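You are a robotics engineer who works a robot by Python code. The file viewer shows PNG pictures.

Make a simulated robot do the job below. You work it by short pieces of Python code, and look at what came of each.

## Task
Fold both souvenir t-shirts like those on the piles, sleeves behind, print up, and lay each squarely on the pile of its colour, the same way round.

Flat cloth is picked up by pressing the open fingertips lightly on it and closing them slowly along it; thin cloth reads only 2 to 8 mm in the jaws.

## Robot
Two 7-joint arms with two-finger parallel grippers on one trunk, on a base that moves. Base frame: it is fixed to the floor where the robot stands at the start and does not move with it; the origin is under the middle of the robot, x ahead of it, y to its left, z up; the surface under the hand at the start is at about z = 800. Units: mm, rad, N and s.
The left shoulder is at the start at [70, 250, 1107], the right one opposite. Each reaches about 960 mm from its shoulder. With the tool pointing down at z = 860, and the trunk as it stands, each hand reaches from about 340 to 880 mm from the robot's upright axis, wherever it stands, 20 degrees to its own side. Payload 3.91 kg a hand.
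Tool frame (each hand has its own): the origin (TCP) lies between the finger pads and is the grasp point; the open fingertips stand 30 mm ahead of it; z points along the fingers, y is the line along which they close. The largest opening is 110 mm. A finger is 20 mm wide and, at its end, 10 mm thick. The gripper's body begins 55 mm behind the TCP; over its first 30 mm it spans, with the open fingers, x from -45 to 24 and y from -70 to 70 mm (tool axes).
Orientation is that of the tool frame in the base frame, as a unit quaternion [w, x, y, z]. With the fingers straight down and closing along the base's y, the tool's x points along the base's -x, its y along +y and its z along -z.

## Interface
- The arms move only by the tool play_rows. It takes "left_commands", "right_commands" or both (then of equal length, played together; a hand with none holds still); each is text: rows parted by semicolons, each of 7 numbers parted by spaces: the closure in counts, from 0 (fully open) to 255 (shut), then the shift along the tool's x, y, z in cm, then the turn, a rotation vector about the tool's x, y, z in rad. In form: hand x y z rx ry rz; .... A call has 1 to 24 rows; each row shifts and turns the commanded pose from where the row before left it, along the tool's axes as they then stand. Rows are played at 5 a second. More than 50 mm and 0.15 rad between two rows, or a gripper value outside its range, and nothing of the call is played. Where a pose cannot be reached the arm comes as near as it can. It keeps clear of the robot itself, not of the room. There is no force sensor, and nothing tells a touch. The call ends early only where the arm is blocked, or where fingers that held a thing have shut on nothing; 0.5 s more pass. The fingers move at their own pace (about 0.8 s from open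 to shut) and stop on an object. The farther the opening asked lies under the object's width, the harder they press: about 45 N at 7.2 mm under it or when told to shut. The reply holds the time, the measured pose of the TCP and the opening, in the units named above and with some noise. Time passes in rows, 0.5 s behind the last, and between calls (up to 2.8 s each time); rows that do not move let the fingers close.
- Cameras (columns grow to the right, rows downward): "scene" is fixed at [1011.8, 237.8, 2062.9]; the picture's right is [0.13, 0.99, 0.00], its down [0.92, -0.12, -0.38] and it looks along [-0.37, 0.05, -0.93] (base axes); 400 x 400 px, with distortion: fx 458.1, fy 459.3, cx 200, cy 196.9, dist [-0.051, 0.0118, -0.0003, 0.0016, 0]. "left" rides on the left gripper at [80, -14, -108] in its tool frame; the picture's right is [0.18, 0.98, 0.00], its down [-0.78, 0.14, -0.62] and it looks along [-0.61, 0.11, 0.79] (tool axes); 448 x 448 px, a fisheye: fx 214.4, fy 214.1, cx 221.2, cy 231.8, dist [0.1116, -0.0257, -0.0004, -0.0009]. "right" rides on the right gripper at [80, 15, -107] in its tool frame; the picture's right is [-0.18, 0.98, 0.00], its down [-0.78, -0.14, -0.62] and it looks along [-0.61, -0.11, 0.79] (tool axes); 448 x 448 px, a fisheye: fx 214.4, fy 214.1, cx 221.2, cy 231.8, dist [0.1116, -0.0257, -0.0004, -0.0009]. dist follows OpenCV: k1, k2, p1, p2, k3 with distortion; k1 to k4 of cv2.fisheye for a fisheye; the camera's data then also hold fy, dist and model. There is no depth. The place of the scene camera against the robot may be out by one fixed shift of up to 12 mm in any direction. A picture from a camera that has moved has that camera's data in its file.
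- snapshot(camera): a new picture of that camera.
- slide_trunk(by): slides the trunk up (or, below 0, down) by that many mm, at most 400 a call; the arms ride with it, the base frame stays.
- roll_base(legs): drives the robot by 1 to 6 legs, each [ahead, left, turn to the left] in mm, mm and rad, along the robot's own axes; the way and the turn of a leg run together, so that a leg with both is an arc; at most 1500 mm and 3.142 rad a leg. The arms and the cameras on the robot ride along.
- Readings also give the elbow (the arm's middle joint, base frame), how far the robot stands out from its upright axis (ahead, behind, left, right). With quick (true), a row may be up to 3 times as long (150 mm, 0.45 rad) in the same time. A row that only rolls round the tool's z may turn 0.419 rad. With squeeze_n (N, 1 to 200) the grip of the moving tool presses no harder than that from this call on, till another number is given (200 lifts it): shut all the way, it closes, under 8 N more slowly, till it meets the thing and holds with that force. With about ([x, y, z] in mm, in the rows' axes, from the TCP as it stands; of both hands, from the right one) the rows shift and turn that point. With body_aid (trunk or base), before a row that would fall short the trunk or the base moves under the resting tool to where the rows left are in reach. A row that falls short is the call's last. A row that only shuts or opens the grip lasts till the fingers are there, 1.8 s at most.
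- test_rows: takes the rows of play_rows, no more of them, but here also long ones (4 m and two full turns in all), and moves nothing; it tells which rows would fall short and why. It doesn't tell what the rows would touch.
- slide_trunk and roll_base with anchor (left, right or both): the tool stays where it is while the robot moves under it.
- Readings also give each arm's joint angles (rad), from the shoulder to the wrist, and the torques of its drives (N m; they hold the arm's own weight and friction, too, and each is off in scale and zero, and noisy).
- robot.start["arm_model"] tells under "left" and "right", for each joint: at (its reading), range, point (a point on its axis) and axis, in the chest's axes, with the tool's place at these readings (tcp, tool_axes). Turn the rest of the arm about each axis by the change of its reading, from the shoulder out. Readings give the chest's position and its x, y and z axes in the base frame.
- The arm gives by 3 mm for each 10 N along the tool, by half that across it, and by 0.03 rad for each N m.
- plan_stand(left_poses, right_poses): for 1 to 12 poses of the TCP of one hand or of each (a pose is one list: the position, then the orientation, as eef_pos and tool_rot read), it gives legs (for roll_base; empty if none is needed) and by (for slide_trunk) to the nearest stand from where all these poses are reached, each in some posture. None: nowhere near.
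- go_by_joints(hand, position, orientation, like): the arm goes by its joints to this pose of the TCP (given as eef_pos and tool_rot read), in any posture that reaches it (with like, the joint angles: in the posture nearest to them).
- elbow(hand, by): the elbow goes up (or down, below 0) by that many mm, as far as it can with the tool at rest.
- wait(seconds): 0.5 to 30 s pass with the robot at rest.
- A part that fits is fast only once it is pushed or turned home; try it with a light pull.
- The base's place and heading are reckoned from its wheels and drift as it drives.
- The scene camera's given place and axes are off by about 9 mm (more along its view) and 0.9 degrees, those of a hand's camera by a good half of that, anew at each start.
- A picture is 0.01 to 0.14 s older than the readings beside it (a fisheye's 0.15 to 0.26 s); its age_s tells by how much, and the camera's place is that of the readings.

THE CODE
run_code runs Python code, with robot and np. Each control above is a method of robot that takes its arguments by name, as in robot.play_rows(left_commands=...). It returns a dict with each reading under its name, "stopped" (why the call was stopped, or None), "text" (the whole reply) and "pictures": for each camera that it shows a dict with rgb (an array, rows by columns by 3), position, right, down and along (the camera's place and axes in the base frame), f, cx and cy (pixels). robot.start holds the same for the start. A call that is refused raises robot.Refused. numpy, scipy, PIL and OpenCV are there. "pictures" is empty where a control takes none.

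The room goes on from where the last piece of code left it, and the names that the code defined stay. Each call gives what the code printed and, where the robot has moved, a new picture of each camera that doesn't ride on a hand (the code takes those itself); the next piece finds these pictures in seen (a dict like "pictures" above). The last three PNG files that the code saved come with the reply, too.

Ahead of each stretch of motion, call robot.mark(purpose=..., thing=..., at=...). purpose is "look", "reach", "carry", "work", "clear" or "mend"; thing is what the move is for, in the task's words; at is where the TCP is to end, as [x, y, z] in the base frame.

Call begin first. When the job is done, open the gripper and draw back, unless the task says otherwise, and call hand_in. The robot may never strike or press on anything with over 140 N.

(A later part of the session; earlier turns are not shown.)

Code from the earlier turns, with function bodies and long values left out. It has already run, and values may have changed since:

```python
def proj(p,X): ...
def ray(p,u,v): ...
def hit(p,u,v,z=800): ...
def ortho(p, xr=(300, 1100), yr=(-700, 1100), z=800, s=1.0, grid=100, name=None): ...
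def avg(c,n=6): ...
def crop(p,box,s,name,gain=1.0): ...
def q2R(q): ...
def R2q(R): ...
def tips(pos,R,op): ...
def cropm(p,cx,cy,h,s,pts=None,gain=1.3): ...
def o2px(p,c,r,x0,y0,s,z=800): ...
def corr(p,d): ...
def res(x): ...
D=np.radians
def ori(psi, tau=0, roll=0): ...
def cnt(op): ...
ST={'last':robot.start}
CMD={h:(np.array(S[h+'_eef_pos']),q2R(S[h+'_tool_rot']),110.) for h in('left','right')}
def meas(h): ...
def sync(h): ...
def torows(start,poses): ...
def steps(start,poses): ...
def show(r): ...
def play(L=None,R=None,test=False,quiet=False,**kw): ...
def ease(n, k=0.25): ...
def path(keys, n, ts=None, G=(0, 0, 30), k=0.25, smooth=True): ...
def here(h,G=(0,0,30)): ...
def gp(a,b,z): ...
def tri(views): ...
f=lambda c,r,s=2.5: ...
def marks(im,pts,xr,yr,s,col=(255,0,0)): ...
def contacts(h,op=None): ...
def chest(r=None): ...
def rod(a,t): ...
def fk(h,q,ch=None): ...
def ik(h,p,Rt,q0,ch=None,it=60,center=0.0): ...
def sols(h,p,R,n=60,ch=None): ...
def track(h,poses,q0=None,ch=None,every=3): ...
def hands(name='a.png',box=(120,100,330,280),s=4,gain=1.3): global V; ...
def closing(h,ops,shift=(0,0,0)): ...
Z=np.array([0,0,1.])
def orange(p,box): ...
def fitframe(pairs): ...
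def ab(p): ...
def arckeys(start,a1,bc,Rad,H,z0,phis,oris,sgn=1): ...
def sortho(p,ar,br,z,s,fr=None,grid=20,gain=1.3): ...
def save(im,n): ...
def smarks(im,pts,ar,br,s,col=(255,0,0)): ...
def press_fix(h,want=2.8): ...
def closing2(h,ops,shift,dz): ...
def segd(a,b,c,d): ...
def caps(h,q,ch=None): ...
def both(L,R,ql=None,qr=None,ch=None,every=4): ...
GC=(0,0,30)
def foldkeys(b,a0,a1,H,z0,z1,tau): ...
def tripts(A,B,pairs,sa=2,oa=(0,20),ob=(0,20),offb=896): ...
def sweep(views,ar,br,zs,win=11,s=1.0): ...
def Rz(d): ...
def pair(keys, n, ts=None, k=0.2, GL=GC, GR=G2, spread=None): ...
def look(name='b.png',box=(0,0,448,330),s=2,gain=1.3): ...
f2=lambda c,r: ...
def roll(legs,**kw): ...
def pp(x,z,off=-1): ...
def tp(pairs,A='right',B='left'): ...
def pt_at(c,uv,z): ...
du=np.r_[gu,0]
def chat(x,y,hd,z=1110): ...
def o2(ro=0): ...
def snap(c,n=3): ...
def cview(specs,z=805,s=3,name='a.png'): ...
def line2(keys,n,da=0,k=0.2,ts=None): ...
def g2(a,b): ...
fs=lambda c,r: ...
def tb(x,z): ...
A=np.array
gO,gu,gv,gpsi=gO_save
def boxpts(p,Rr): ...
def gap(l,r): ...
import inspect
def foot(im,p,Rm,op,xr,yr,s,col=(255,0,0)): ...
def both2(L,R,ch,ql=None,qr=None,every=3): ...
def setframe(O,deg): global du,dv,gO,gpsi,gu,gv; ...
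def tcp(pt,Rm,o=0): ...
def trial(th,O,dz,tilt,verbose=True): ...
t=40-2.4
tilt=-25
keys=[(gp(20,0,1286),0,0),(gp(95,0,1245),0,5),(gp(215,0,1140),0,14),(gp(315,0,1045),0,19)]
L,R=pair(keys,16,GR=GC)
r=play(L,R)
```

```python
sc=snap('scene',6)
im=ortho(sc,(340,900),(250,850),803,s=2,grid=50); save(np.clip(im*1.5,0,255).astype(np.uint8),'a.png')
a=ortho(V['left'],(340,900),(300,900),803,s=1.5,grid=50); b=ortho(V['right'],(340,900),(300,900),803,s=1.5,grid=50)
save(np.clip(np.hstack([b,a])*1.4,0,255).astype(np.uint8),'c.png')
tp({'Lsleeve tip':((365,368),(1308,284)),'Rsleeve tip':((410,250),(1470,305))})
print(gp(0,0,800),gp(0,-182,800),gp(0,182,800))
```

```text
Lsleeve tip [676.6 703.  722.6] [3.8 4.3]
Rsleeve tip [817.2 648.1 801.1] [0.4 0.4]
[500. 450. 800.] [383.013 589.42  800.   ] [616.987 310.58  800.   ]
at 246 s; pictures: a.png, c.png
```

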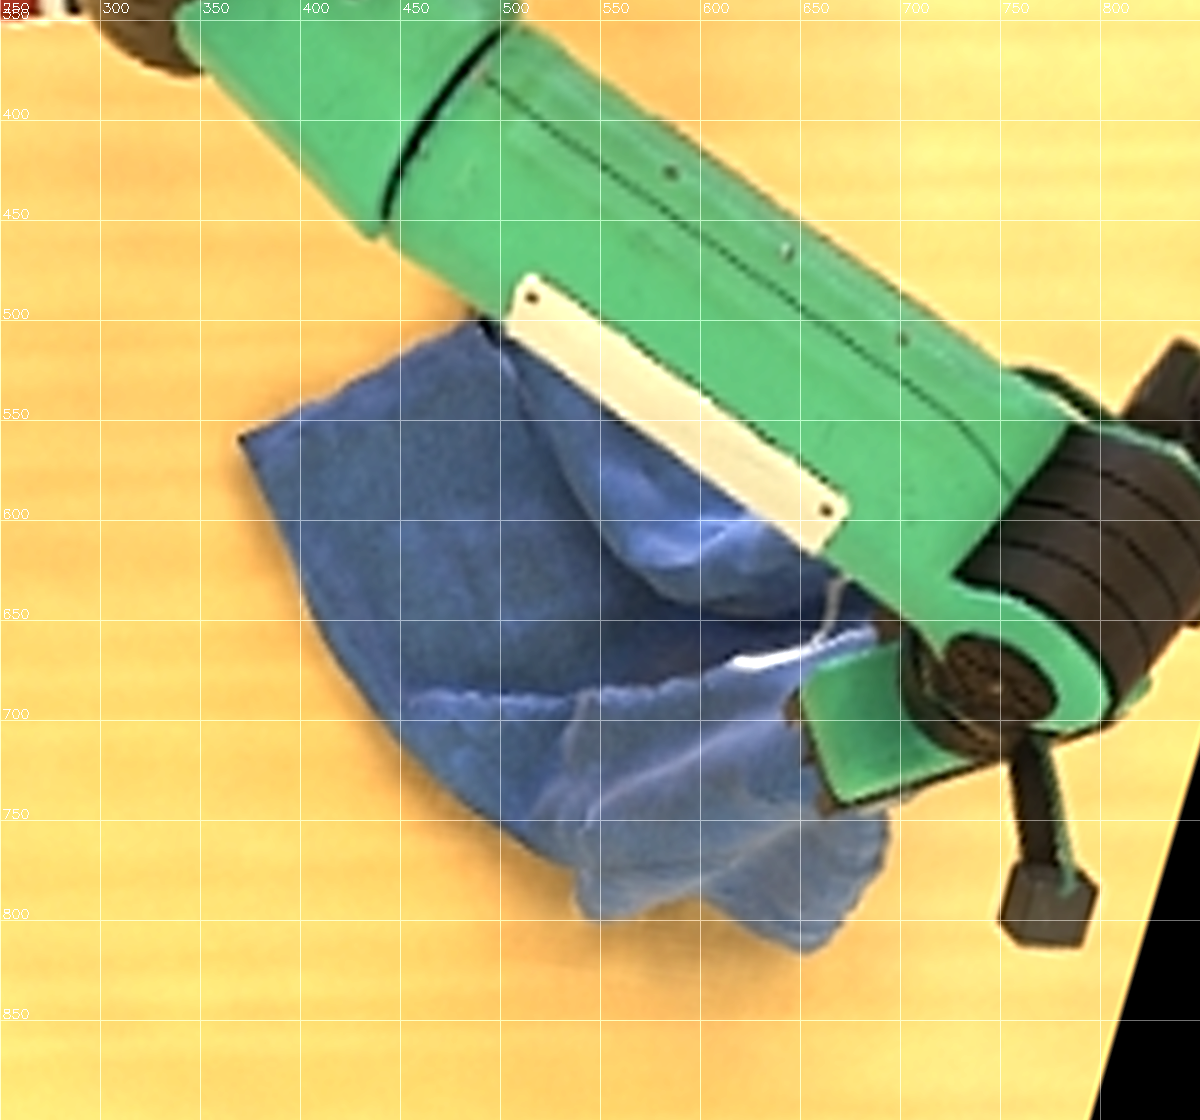

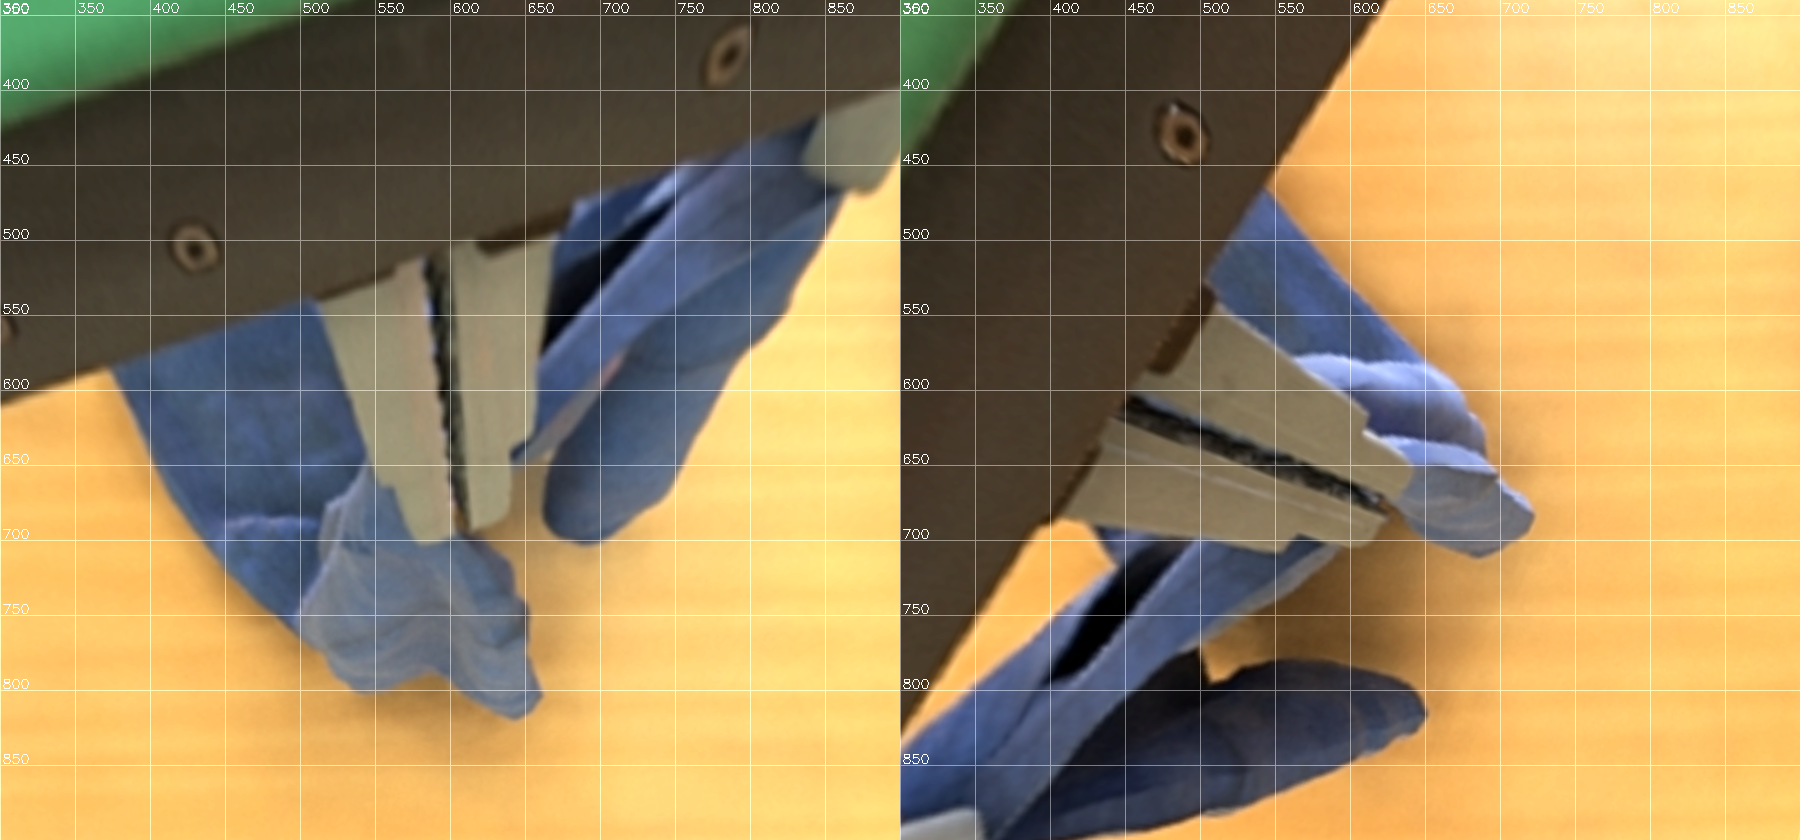

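```python
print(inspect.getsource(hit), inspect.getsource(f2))
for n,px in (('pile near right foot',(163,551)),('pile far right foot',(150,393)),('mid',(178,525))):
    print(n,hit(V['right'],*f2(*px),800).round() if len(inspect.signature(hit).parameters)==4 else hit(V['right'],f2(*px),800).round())
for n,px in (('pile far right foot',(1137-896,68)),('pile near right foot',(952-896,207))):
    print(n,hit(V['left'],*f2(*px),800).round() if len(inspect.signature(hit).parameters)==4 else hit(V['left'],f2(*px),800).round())
c0=(here('left')[0]+here('right')[0])/2; print(c0,here('left')[0],here('right')[0])
ch=(A([37.2,565.1,1256]),Rz(4.1))
for turn,ro in ((25,-20),(35,-20)):
    e=A([684,835,0])-71.5*A([np.sin(D(40+turn)),-np.cos(D(40+turn)),0]); d=e-c0*[1,1,0]
    keys=[(c0+0.3*d-Z*18,0.3*turn,0.2*ro),(c0+0.62*d-Z*95,0.65*turn,0.6*ro),(c0+0.87*d-Z*180,0.9*turn,0.9*ro),(c0+d-Z*228,turn,ro)]
    L,R=pair(keys,14,GR=GC); print(turn,ro,e,L[-1][0]+L[-1][1]@A(GC),R[-1][0]+R[-1][1]@A(GC))
    both2(L,R,ch,every=3)
```

```text
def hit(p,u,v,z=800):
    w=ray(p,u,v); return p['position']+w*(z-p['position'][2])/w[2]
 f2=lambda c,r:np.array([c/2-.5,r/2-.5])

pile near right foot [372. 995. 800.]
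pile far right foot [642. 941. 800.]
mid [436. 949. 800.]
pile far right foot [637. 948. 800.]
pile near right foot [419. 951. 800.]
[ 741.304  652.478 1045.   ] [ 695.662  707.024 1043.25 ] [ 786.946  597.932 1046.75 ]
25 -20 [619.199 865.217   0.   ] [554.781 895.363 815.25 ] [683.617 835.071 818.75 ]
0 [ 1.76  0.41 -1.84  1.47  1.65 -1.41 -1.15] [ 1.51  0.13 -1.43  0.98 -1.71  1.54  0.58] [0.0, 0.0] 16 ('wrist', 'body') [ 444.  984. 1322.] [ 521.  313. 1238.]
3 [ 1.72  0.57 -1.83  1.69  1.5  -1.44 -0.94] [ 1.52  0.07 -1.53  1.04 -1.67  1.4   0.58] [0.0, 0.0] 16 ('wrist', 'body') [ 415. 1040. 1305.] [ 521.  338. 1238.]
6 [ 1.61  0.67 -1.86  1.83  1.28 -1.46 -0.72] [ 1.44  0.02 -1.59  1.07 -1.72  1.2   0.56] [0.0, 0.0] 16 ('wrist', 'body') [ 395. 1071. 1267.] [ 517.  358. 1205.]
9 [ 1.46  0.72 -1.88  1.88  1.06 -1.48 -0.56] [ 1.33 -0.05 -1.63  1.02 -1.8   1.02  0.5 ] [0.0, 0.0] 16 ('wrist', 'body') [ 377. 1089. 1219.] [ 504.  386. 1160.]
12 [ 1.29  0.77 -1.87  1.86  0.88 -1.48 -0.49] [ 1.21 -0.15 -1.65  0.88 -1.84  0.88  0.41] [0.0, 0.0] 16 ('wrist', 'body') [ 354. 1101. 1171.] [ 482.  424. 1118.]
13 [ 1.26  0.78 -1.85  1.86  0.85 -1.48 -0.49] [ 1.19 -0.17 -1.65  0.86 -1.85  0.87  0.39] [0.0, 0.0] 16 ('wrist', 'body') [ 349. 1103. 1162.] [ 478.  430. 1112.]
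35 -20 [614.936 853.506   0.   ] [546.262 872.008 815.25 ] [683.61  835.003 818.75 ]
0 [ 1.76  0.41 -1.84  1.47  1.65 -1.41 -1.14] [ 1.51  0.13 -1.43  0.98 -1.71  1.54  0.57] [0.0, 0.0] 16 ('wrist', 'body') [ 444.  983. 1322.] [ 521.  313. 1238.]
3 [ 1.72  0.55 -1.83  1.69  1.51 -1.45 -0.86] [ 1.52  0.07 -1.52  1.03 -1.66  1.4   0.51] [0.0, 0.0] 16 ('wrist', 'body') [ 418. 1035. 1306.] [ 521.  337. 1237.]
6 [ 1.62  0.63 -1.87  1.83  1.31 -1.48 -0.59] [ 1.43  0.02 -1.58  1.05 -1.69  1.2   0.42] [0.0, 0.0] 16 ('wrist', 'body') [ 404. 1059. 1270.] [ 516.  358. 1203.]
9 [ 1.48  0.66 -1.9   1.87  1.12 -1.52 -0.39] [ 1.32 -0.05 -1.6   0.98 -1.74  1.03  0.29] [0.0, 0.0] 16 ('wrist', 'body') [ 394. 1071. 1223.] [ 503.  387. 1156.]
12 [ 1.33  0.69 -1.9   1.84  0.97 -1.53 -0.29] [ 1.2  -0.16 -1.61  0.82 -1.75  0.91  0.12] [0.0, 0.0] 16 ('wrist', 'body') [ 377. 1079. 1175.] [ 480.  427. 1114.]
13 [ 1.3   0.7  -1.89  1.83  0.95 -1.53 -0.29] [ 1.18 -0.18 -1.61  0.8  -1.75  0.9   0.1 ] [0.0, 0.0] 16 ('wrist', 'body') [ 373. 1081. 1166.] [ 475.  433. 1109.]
at 246 s; pictures: none, as the robot has not moved
```

```python
turn,ro=29,-18
e=A([684,835,0])-71.5*A([np.sin(D(40+turn)),-np.cos(D(40+turn)),0]); d=e-c0*[1,1,0]
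keys=[(c0+0.3*d-Z*18,0.3*turn,0.2*ro),(c0+0.62*d-Z*92,0.65*turn,0.6*ro),(c0+0.86*d-Z*170,0.9*turn,0.9*ro),(c0+d-Z*218,turn,ro)]
L,R=pair(keys,14,GR=GC)
play(L,R,test=True)
r=play(L,R)
look(box=(0,0,448,400))
sc=snap('scene',6)
im=ortho(sc,(340,950),(300,950),803,s=1.8,grid=50); save(np.clip(im*1.4,0,255).astype(np.uint8),'a.png')
```

```text
{'left': array([28.461,  0.061]), 'right': array([29.98 ,  0.061])} 14
every row is in reach
t 249.4 stopped None
left [546.4 874.9 852.4] err [-0.263  0.184 -0.24 ] rot [-0.004 -0.001  0.002] open 2.7 
   q [1.536, 0.681, -2.168, 1.871, 1.047, -1.323, -0.304] tq [16.13, 1.11, 5.89, 1.63, 0.04, -0.39, 0.09] elb [384.9, 1080.1, 1234.8]
right [679.8 824.9 857.2] err [0.515 1.261 1.042] rot [ 0.001 -0.003 -0.003] open 2.7 
   q [1.159, -0.169, -1.503, 0.853, -1.929, 0.984, 0.274] tq [22.19, -5.12, 6.22, 4.05, -0.93, -0.36, 0.3] elb [470.1, 432.9, 1102.0]
at 249 s; pictures: scene, b.png, a.png
```

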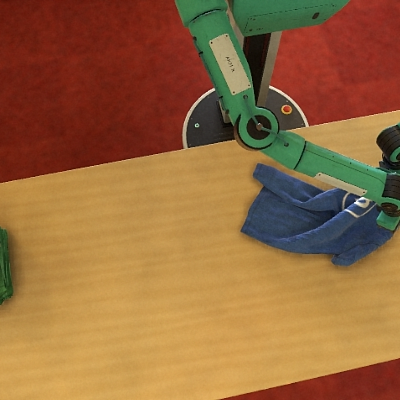

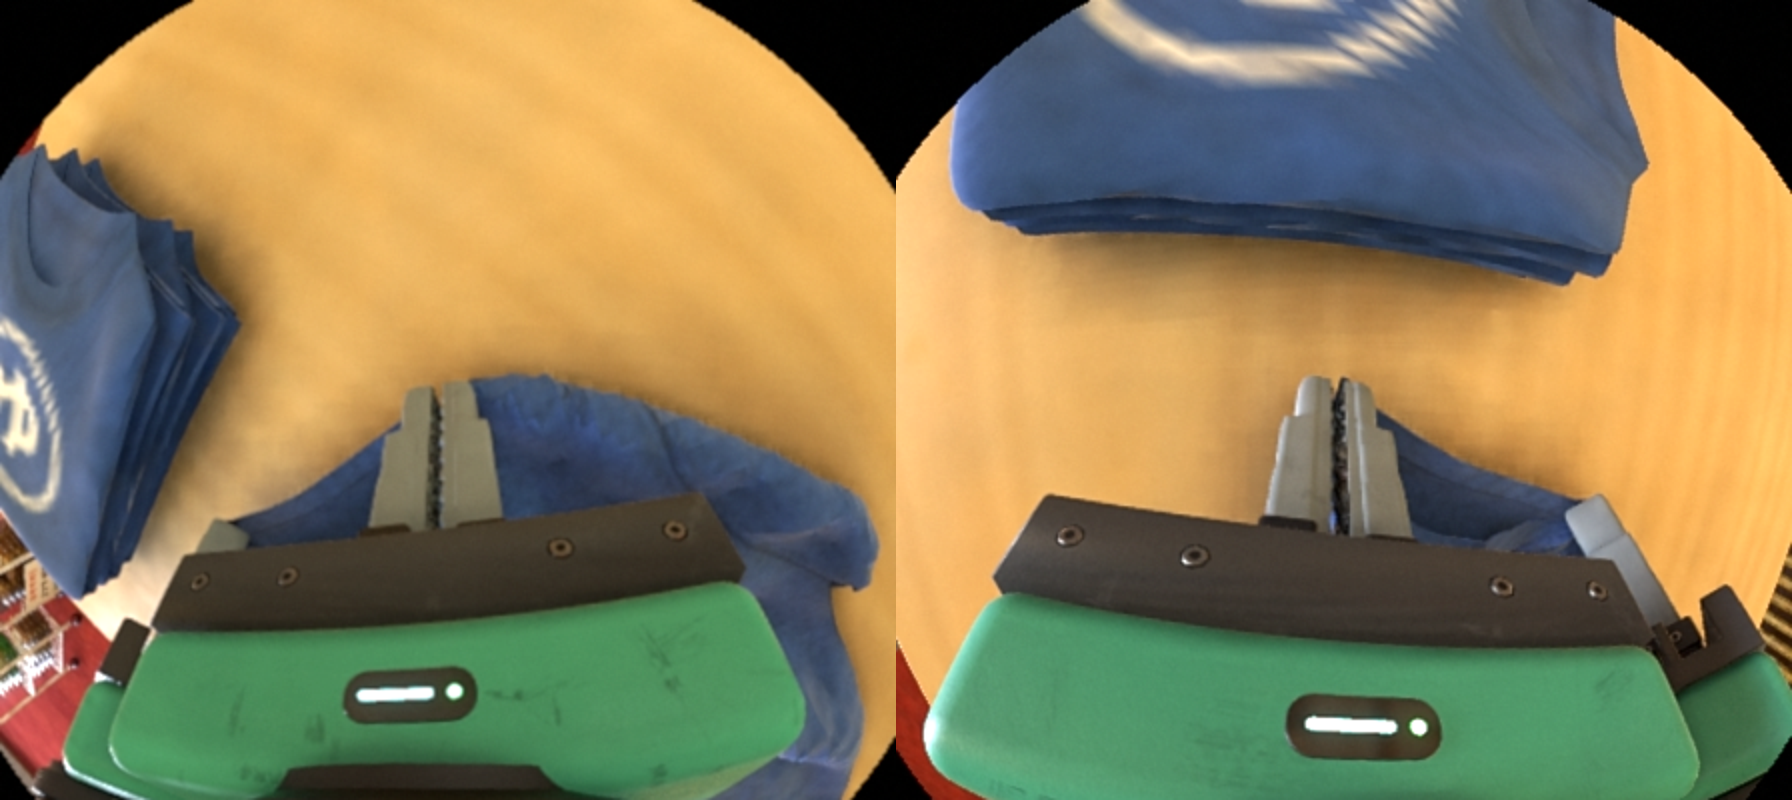

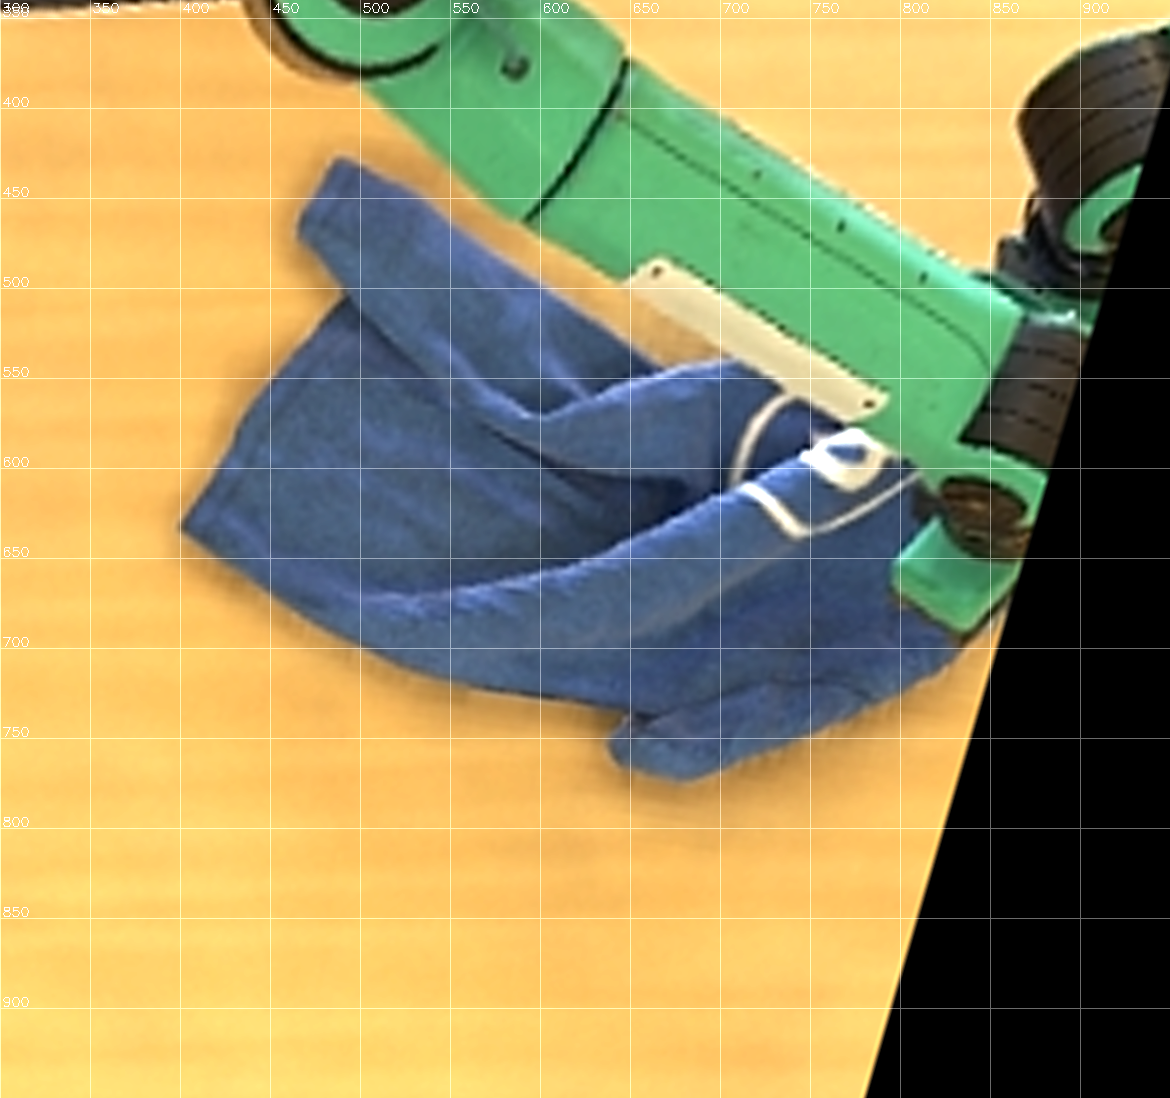

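```python
setframe((700,330),94)
for bx,dz in ((32,150),(92,150),(92,100),(120,120)):
    ch=(A([bx+5,565+ (bx-32)*0.07,1106+dz]),Rz(4.1)); print(bx,dz)
    yc=lambda x:565+(x-32)*0.07
    seq=[(560,1050,0),(400,1200,10),(470,1160,5),(600,1040,0),(700,930,-10),(800,818,-24)]
    mk=lambda s:[tcp(A([x,yc(x),z])+s*220*du,o2(ro)) for x,z,ro in seq]
    both2(mk(1),mk(-1),ch,every=1)
```

```text
32 150
0 [ 1.81  0.85 -1.84  1.97  1.69 -1.43 -0.48] [ 1.56  0.86 -1.52  1.97 -1.56  1.61 -0.46] [0.0, 0.0] 278 ('wrist', 'cam') [ 336. 1123. 1319.] [ 417.   48. 1254.]
1 [ 2.16  1.03 -1.61  2.43  1.95 -1.61 -0.17] [ 1.91  1.   -1.34  2.43 -1.22  1.74 -0.1 ] [0.0, 0.0] 278 ('wrist', 'cam') [ 246. 1162. 1381.] [ 360.    7. 1338.]
2 [ 2.01  0.97 -1.69  2.25  1.84 -1.58 -0.31] [ 1.83  0.96 -1.48  2.25 -1.35  1.69 -0.27] [0.0, 0.0] 278 ('wrist', 'cam') [ 282. 1150. 1360.] [ 380.   19. 1320.]
3 [ 1.74  0.8  -1.79  1.84  1.66 -1.45 -0.55] [ 1.62  0.81 -1.63  1.84 -1.54  1.55 -0.54] [0.0, 0.0] 278 ('wrist', 'cam') [ 354. 1111. 1303.] [ 431.   64. 1269.]
4 [ 1.52  0.54 -1.79  1.26  1.72 -1.46 -0.88] [ 1.47  0.55 -1.69  1.26 -1.49  1.51 -0.87] [0.0, 0.0] 278 ('wrist', 'cam') [ 423. 1032. 1236.] [ 483.  151. 1217.]
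5 [ 1.28 -0.01 -1.78  0.06  1.81 -1.67 -1.51] [ 1.28 -0.01 -1.71  0.06 -1.41  1.67 -1.5 ] [56.0, 53.9] 278 ('wrist', 'cam') [ 469.  821. 1142.] [ 502.  369. 1142.]
92 150
0 [ 1.83  0.92 -1.84  2.16  1.67 -1.43 -0.37] [ 1.56  0.93 -1.52  2.16 -1.55  1.61 -0.34] [0.0, 0.0] 278 ('wrist', 'cam') [ 372. 1146. 1319.] [ 457.   32. 1255.]
1 [ 2.2   1.04 -1.54  2.5   2.09 -1.64 -0.09] [ 1.9   0.99 -1.21  2.5  -1.08  1.79  0.02] [25.1, 24.7] 273 ('wrist', 'cam') [ 297. 1168. 1388.] [ 424.   15. 1340.]
2 [ 2.04  1.03 -1.65  2.41  1.89 -1.59 -0.19] [ 1.79  1.   -1.37  2.41 -1.29  1.73 -0.13] [0.0, 0.0] 278 ('wrist', 'cam') [ 322. 1166. 1358.] [ 429.   13. 1311.]
3 [ 1.75  0.88 -1.78  2.04  1.64 -1.45 -0.44] [ 1.57  0.89 -1.57  2.04 -1.57  1.58 -0.42] [0.0, 0.0] 278 ('wrist', 'cam') [ 389. 1136. 1302.] [ 470.   45. 1257.]
4 [ 1.53  0.66 -1.8   1.51  1.69 -1.43 -0.74] [ 1.44  0.67 -1.65  1.52 -1.54  1.52 -0.72] [0.0, 0.0] 278 ('wrist', 'cam') [ 456. 1073. 1241.] [ 520.  114. 1211.]
5 [ 1.28  0.11 -1.76  0.32  1.78 -1.64 -1.37] [ 1.27  0.12 -1.69  0.34 -1.44  1.65 -1.35] [0.0, 0.0] 278 ('wrist', 'cam') [ 525.  873. 1140.] [ 564.  321. 1137.]
92 100
0 [ 1.92  0.92 -1.8   2.14  1.78 -1.5  -0.38] [ 1.63  0.92 -1.46  2.15 -1.45  1.69 -0.34] [0.0, 0.0] 278 ('wrist', 'cam') [ 365. 1145. 1292.] [ 459.   34. 1225.]
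1 [ 2.31  1.05 -1.5   2.48  2.2  -1.68 -0.09] [ 2.06  1.   -1.22  2.47 -0.96  1.8   0.01] [0.0, 0.0] 278 ('wrist', 'cam') [ 280. 1167. 1357.] [ 406.   12. 1322.]
2 [ 2.14  1.01 -1.61  2.34  2.02 -1.65 -0.22] [ 1.95  0.98 -1.39  2.34 -1.15  1.76 -0.16] [0.0, 0.0] 278 ('wrist', 'cam') [ 316. 1161. 1332.] [ 423.   16. 1296.]
3 [ 1.84  0.88 -1.76  2.03  1.74 -1.51 -0.45] [ 1.71  0.88 -1.59  2.03 -1.45  1.61 -0.42] [0.0, 0.0] 278 ('wrist', 'cam') [ 384. 1135. 1277.] [ 469.   46. 1242.]
4 [ 1.62  0.67 -1.8   1.54  1.75 -1.49 -0.73] [ 1.54  0.68 -1.69  1.54 -1.45  1.55 -0.71] [0.0, 0.0] 278 ('wrist', 'cam') [ 453. 1077. 1219.] [ 521.  111. 1196.]
5 [ 1.37  0.22 -1.78  0.54  1.82 -1.67 -1.26] [ 1.36  0.22 -1.73  0.55 -1.37  1.68 -1.24] [0.0, 0.0] 278 ('wrist', 'cam') [ 526.  915. 1125.] [ 570.  282. 1121.]
120 120
0 [ 1.89  0.96 -1.82  2.24  1.73 -1.47 -0.32] [ 1.61  0.96 -1.48  2.24 -1.48  1.65 -0.28] [0.0, 0.0] 278 ('wrist', 'cam') [ 385. 1154. 1302.] [ 477.   27. 1237.]
1 [ 2.3   1.04 -1.47  2.5   2.24 -1.68 -0.06] [ 2.    0.97 -1.14  2.5  -0.92  1.82  0.08] [25.4, 24.8] 273 ('wrist', 'cam') [ 311. 1168. 1376.] [ 446.   20. 1333.]
2 [ 2.12  1.04 -1.59  2.44  2.01 -1.63 -0.16] [ 1.87  1.   -1.31  2.44 -1.16  1.76 -0.08] [0.0, 0.0] 278 ('wrist', 'cam') [ 338. 1169. 1343.] [ 452.   14. 1298.]
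3 [ 1.81  0.92 -1.76  2.12  1.7  -1.49 -0.39] [ 1.62  0.92 -1.54  2.12 -1.5   1.62 -0.36] [0.0, 0.0] 278 ('wrist', 'cam') [ 403. 1146. 1286.] [ 489.   38. 1240.]
4 [ 1.59  0.71 -1.81  1.64  1.71 -1.45 -0.67] [ 1.48  0.72 -1.65  1.64 -1.51  1.55 -0.65] [0.0, 0.0] 278 ('wrist', 'cam') [ 470. 1092. 1229.] [ 538.   98. 1196.]
5 [ 1.35  0.31 -1.79  0.75  1.82 -1.61 -1.15] [ 1.33  0.32 -1.7   0.76 -1.4   1.64 -1.13] [0.0, 0.0] 278 ('wrist', 'cam') [ 542.  954. 1141.] [ 590.  245. 1131.]
at 249 s; pictures: none, as the robot has not moved
```

```python
l0=here('left'); r0=here('right')
lrel=l0[0]+A([0,3,-10]); rrel=r0[0]+A([-3,5,-17])
L=path([l0,(lrel,l0[1],0)],3)+[tcp(lrel,l0[1],o) for o in(14,28,32)]
R=path([r0,(rrel,r0[1],0)],3)+[tcp(rrel,r0[1],o) for o in(14,28,32)]
oT=ori(53-180)
hl=A([692,812,880.]); hr=A([572,452,880.])
L2=path([(lrel,l0[1],32),(lrel+A([-2,-3,35]),l0[1],34),(lrel+A([25,-15,65]),ori(-103,12),38),(hl,oT,38)],14,ts=[0,0.25,0.5,1])
R2=path([(rrel,r0[1],32),(rrel+A([0,-5,40]),r0[1],34),(A([668,700,905.]),ori(-130,10),38),(hr,oT,38)],14,ts=[0,0.22,0.5,1])
print(ori(-93,18).round(2),l0[1].round(2))
print([round(gap(l,r)) for l,r in zip(L2,R2)])
both2(L+L2,R+R2,ch=(A([37.2,565.1,1256]),Rz(4.1)),every=2)
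play(L+L2,R+R2,test=True)
```

```text
[[ 0.05  1.   -0.02]
 [ 0.95 -0.05 -0.31]
 [-0.31  0.   -0.95]] [[ 0.02  0.99  0.14]
 [ 0.92 -0.08  0.38]
 [ 0.39  0.12 -0.91]]
[9, 10, 11, 16, 27, 51, 88, 116, 143, 176, 215, 252, 279, 293]
0 [ 1.46  0.71 -2.09  1.86  1.01 -1.36 -0.35] [ 1.15 -0.19 -1.53  0.81 -1.9   0.97  0.25] [0.0, 0.0] 15 ('wrist', 'body') [ 379. 1086. 1215.] [ 470.  439. 1100.]
2 [ 1.36  0.74 -1.97  1.85  0.96 -1.42 -0.39] [ 1.15 -0.21 -1.56  0.78 -1.88  0.94  0.25] [0.0, 0.0] 12 ('body', 'wrist') [ 366. 1095. 1188.] [ 467.  445. 1099.]
4 [ 1.3   0.76 -1.89  1.85  0.92 -1.46 -0.42] [ 1.16 -0.21 -1.58  0.78 -1.86  0.93  0.25] [0.0, 0.0] 12 ('body', 'wrist') [ 357. 1099. 1172.] [ 469.  445. 1102.]
6 [ 1.27  0.77 -1.83  1.86  0.91 -1.49 -0.44] [ 1.17 -0.2  -1.59  0.79 -1.84  0.93  0.26] [0.0, 0.0] 13 ('body', 'wrist') [ 351. 1102. 1164.] [ 471.  444. 1106.]
8 [ 1.27  0.79 -1.79  1.89  0.92 -1.54 -0.46] [ 1.21 -0.18 -1.6   0.85 -1.83  0.96  0.3 ] [0.0, 0.0] 15 ('wrist', 'body') [ 347. 1106. 1166.] [ 479.  434. 1119.]
10 [ 1.28  0.87 -1.7   1.9   1.08 -1.43 -0.63] [ 1.31 -0.19 -1.61  0.82 -1.73  1.22  0.26] [0.0, 0.0] 22 ('wrist', 'body') [ 325. 1128. 1178.] [ 489.  442. 1155.]
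12 [ 1.24  0.94 -1.54  1.71  1.54 -1.27 -1.12] [ 1.4  -0.13 -1.68  0.86 -1.61  1.57  0.2 ] [0.0, 0.0] 91 ('wrist', 'body') [ 303. 1144. 1176.] [ 503.  418. 1187.]
14 [ 1.26  0.83 -1.54  1.63  1.48 -1.33 -1.23] [ 1.43  0.16 -1.72  1.28 -1.62  1.48  0.32] [0.0, 0.0] 126 ('body', 'cam') [ 335. 1118. 1172.] [ 517.  302. 1198.]
16 [ 1.28  0.7  -1.55  1.51  1.43 -1.37 -1.36] [ 1.44  0.43 -1.76  1.62 -1.68  1.39  0.37] [0.0, 0.0] 162 ('body', 'cam') [ 373. 1082. 1169.] [ 500.  197. 1203.]
18 [ 1.31  0.59 -1.56  1.38  1.39 -1.39 -1.47] [ 1.41  0.62 -1.77  1.82 -1.77  1.33  0.38] [0.0, 0.0] 207 ('body', 'cam') [ 401. 1047. 1169.] [ 468.  126. 1199.]
19 [ 1.31  0.57 -1.56  1.35  1.39 -1.39 -1.49] [ 1.4   0.66 -1.77  1.85 -1.79  1.32  0.38] [0.0, 0.0] 218 ('body', 'cam') [ 407. 1039. 1169.] [ 460.  112. 1196.]
{'left': array([25.385,  0.227]), 'right': array([51.166,  0.183])} 20
every row is in reach
at 249 s; pictures: scene
```

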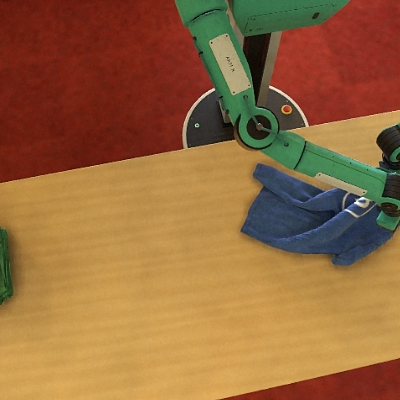

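```python
lrel=l0[0]+A([-4,4,-11]); rrel=r0[0]+A([-2,4,-15])
L=path([l0,(lrel,l0[1],0)],3)+[tcp(lrel,l0[1],o) for o in(14,28,32)]
R=path([r0,(rrel,r0[1],0)],3)+[tcp(rrel,r0[1],o) for o in(14,28,32)]
L2=path([(lrel,l0[1],32),(lrel+A([-6,-6,35]),l0[1],34),(lrel+A([22,-18,65]),ori(-103,-13),38),(hl,oT,38)],16,ts=[0,0.25,0.5,1])
R2=path([(rrel,r0[1],32),(rrel+A([2,-10,40]),r0[1],34),(A([668,700,905.]),ori(-130,-12),38),(hr,oT,38)],16,ts=[0,0.22,0.5,1])
print([round(gap(l,r)) for l,r in zip(L+L2,R+R2)],steps(CMD['left'],L+L2),steps(CMD['right'],R+R2))
robot.mark(purpose="mend",thing="blue t-shirt (let go of the shoulders)",at=list(map(float,rrel+Z*30)))
r=play(L,R,quiet=True)
robot.mark(purpose="reach",thing="blue t-shirt (shoulder and hem on the right fold line)",at=list(map(float,hl+Z*30)))
r=play(L2,R2)
look(box=(0,0,448,400))
sc=snap('scene',6)
im=ortho(sc,(340,950),(300,950),803,s=1.8,grid=50); save(np.clip(im*1.4,0,255).astype(np.uint8),'a.png')
```

```text
[13, 13, 14, 14, 14, 14, 16, 19, 22, 24, 28, 30, 42, 64, 93, 120, 150, 185, 224, 258, 281, 293] [23.825  0.081] [45.003  0.065]
t 256.1 stopped None
left [690.9 812.1 910.1] err [-1.1  0.1  0.1] rot [ 0.004 -0.003  0.001] open 38.0 
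   q [1.539, 0.536, -1.934, 1.367, 1.616, -1.19, -1.459] tq [20.97, 0.35, 7.8, -0.78, -0.02, -0.03, 0.06] elb [421.0, 1032.0, 1239.0]
right [571.4 453.2 910.5] err [-0.6  1.2  0.5] rot [ 0.001 -0.002 -0.005] open 37.6 
   q [1.281, 0.679, -1.616, 1.864, -1.861, 1.419, 0.363] tq [17.54, 2.33, 8.91, 3.34, -0.53, 0.28, 0.37] elb [443.9, 108.0, 1164.1]
at 256 s; pictures: scene, b.png, a.png
```

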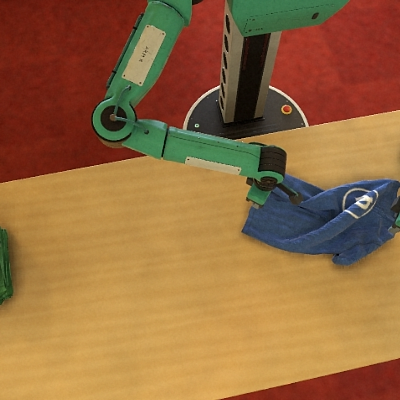

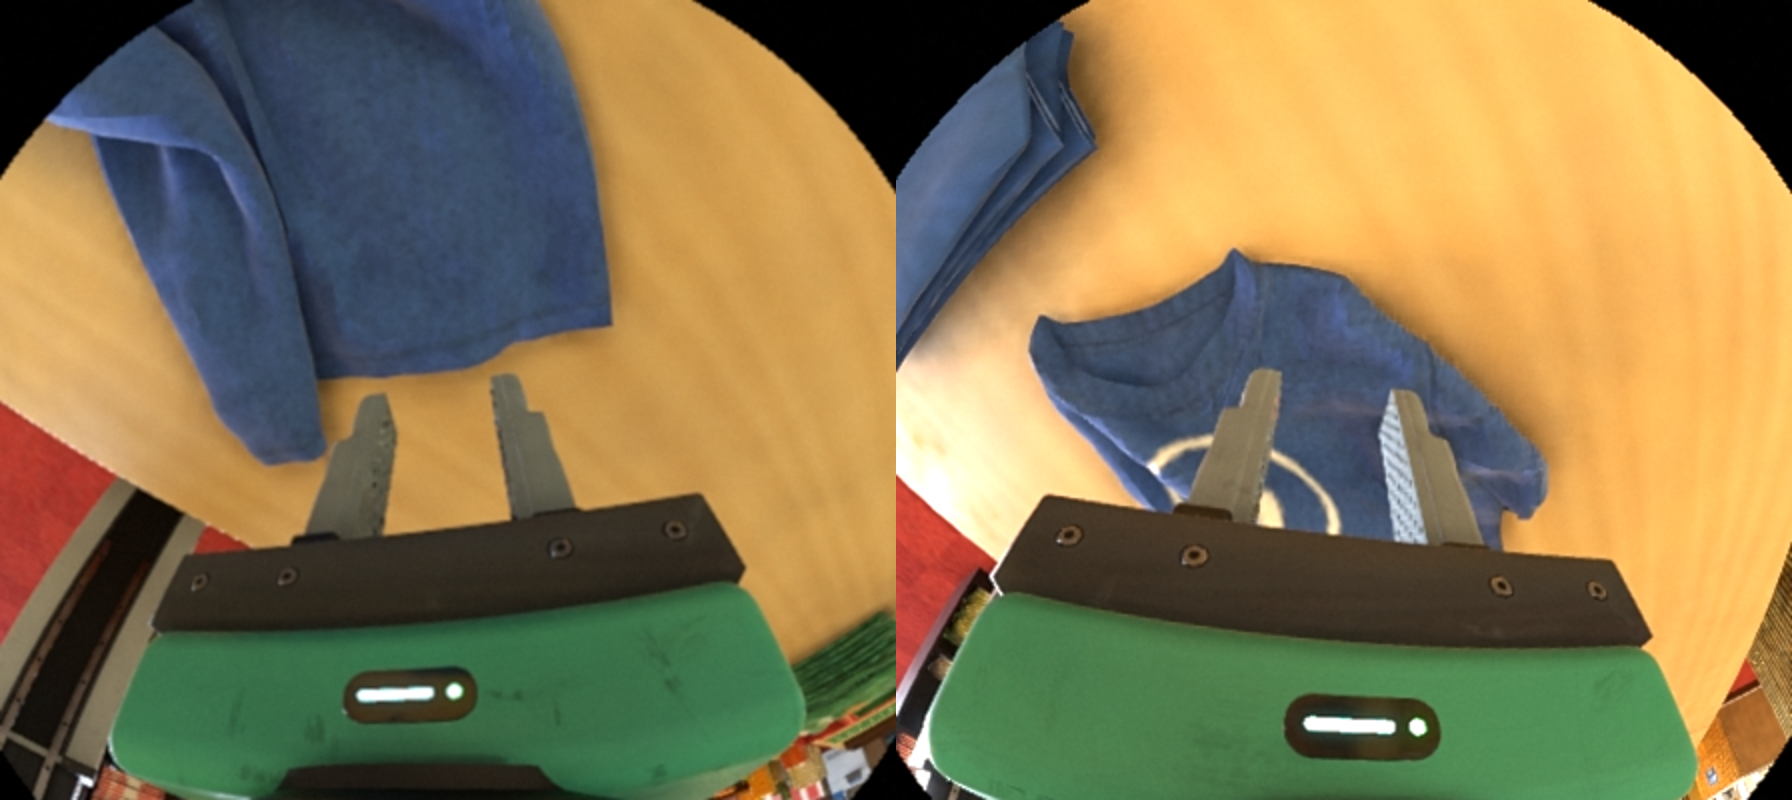

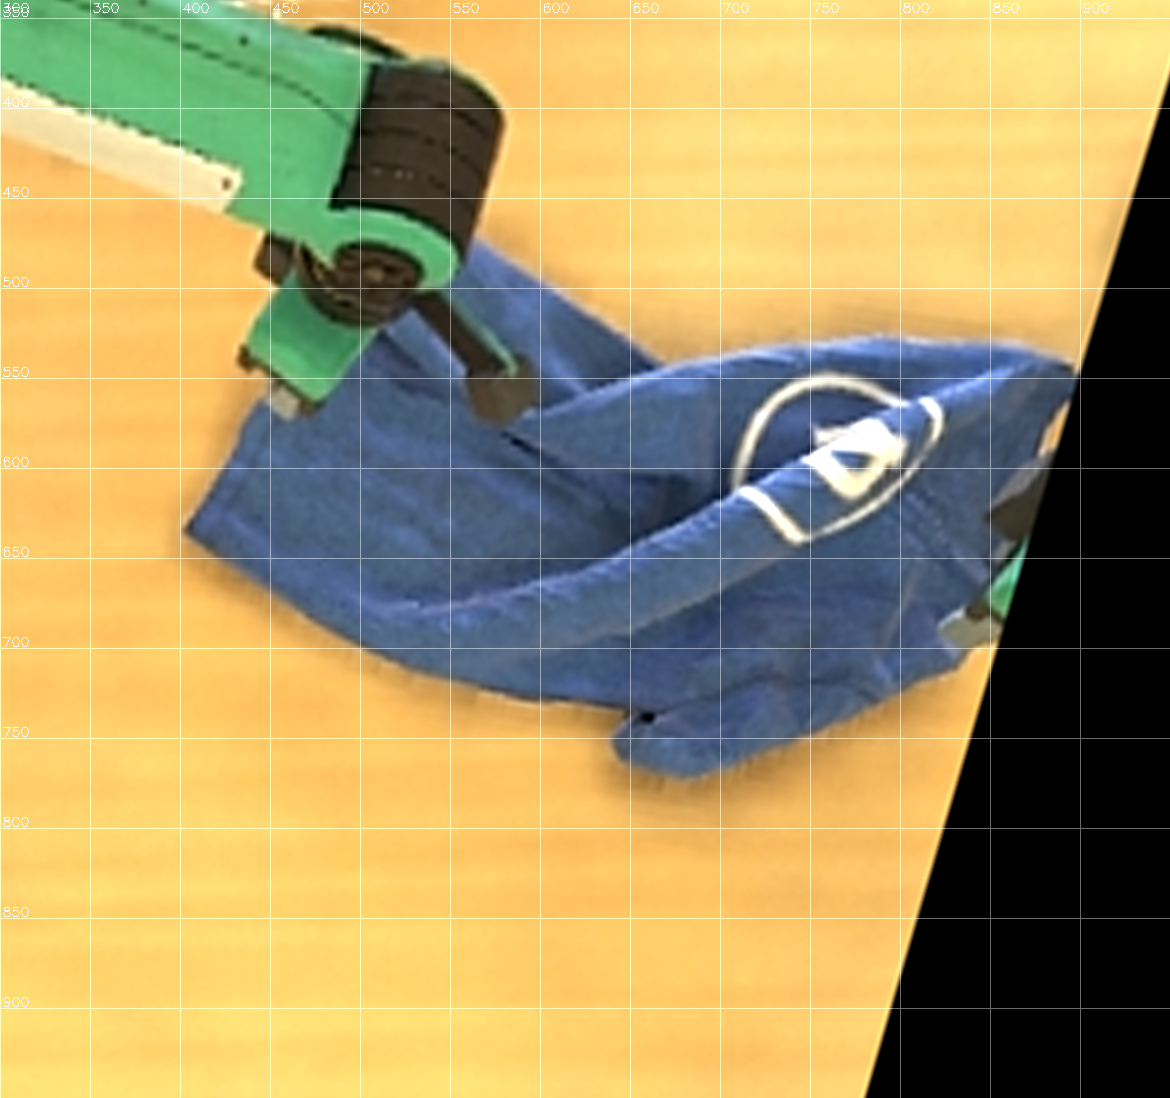

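```python
corner=hit(V['right'],*f2(611,325),802); print(corner)
setframe(corner[:2]-182*A([np.sin(D(53)),-np.cos(D(53))]),53); print(gO)
a=sortho(V['right'],(-40,160),(-20,220),803,4,gain=1.4)
b=sortho(V['left'],(270,470),(-140,100),806,4,gain=1.4)
save(np.hstack([a,b]),'a.png')
crop(V['left'],(120,100,300,240),7,'c.png',1.6)
for n,px in (('collar tip',(1236,249)),('kink',(1345,275)),('seam top',(1431,343)),('Lcollar',(1043,316)),('sleeve tip',(1545,460))):
    q=hit(V['left'],*f2(px[0]-896,px[1]),806); print(n,q.round(),ab(q).round())
```

```text
[638.179 391.678 802.   ]
[492.827 501.209]
collar tip [671. 872. 806.] [403. -81. 806.]
kink [710. 837. 806.] [399. -28. 806.]
seam top [735. 786. 806.] [373.  22. 806.]
Lcollar [558. 901. 806.] [ 358. -188.  806.]
sleeve tip [777. 680. 806.] [314. 119. 806.]
at 256 s; pictures: a.png, c.png
```

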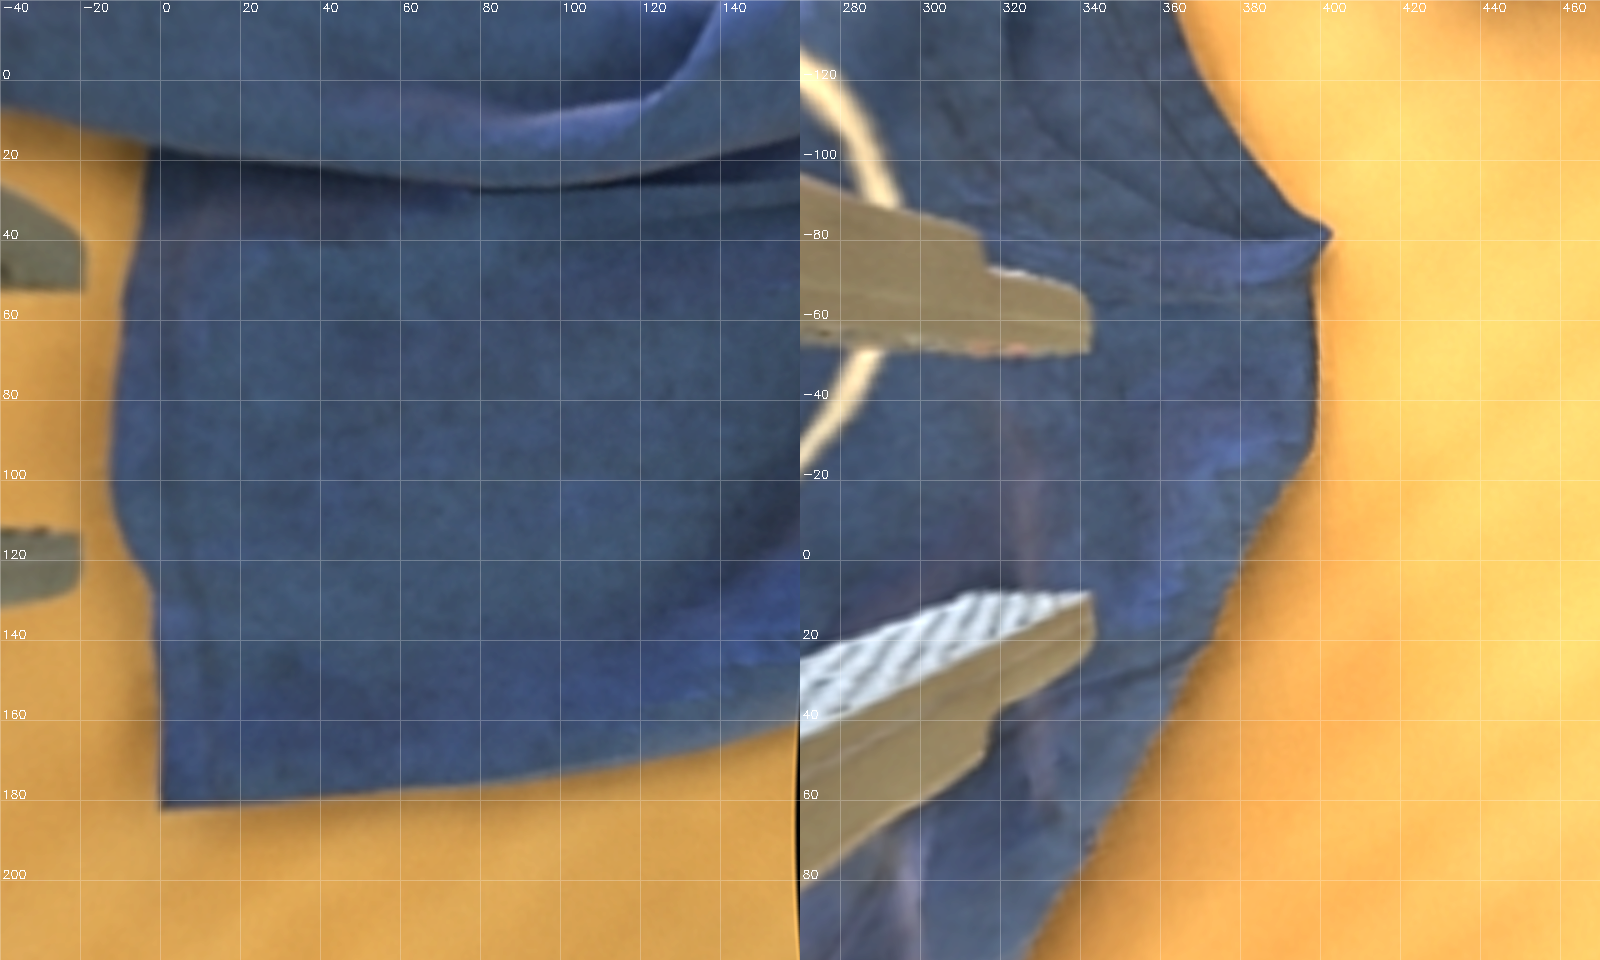

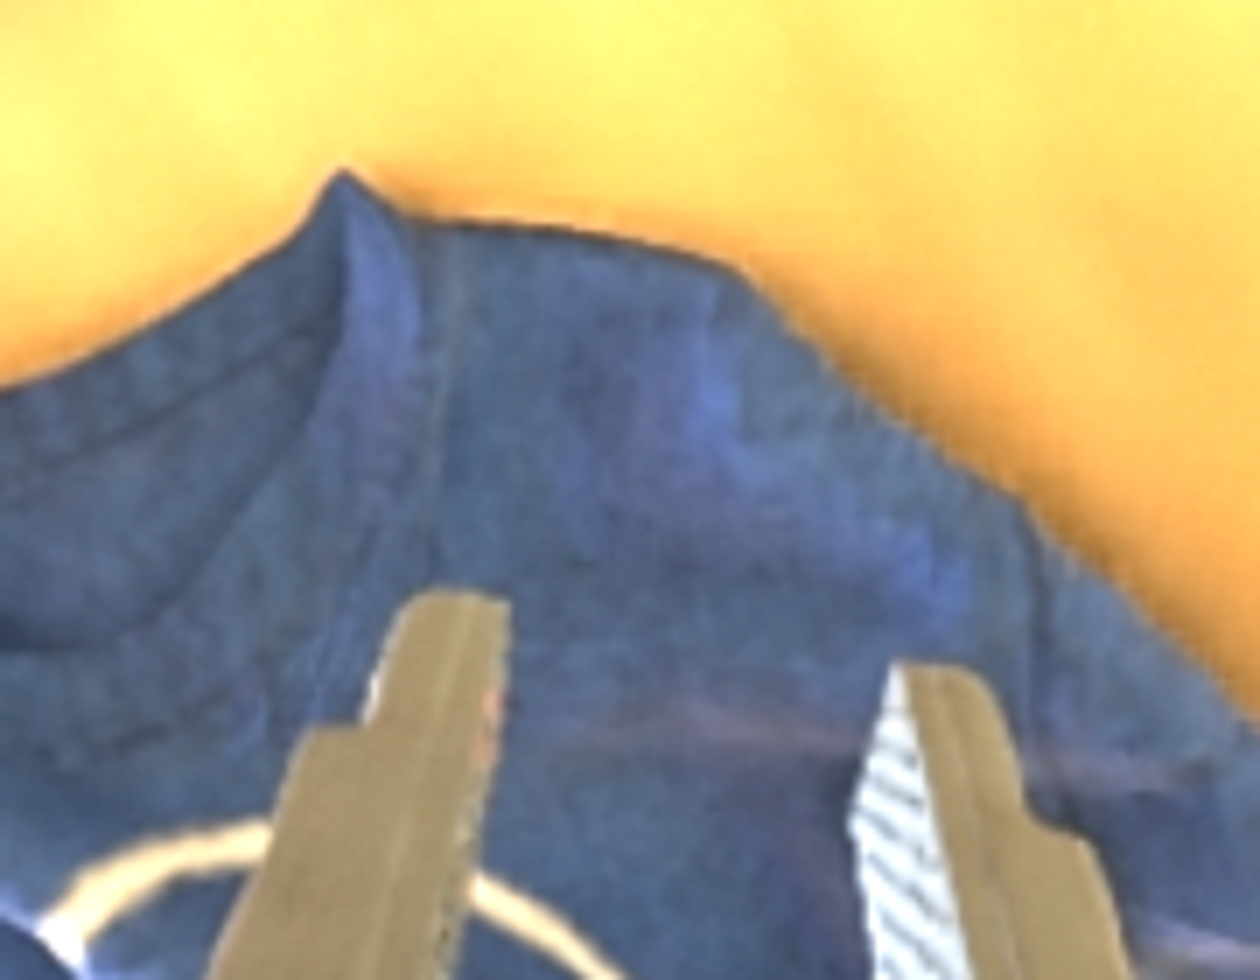

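```python
pl=gp(380,-27,800.5); pr=gp(2,101,802.5); oLt=ori(63-180); oRt=ori(55-180)
L=path([here('left'),(pl+Z*22,oLt,38),(pl,oLt,38)],7,ts=[0,0.6,1])
R=path([here('right'),(pr+Z*22,oRt,38),(pr,oRt,38)],7,ts=[0,0.6,1])
r=play(L,R)
print([press_fix(h,3.2) for h in('left','right')])
look(box=(0,0,448,330))
```

```text
t 257.8 stopped None
left [699.4 821.  833. ] err [-0.554  0.061  2.5  ] rot [-0.002 -0.004 -0.001] open 37.6 
   q [1.414, 0.482, -1.951, 1.215, 1.592, -1.091, -1.36] tq [18.75, 0.36, 6.13, -1.32, -0.01, 0.03, 0.03] elb [426.9, 1013.9, 1193.0]
right [575.  442.7 836. ] err [0.307 0.677 3.5  ] rot [-0.001 -0.007 -0.001] open 37.6 
   q [1.18, 0.661, -1.667, 1.761, -1.96, 1.306, 0.281] tq [14.04, 3.3, 6.59, 3.79, -0.32, 0.01, 0.34] elb [435.8, 113.0, 1131.1]
[np.float64(-0.7000000000000002), np.float64(0.2999999999999998)]
at 258 s; pictures: scene, b.png
```

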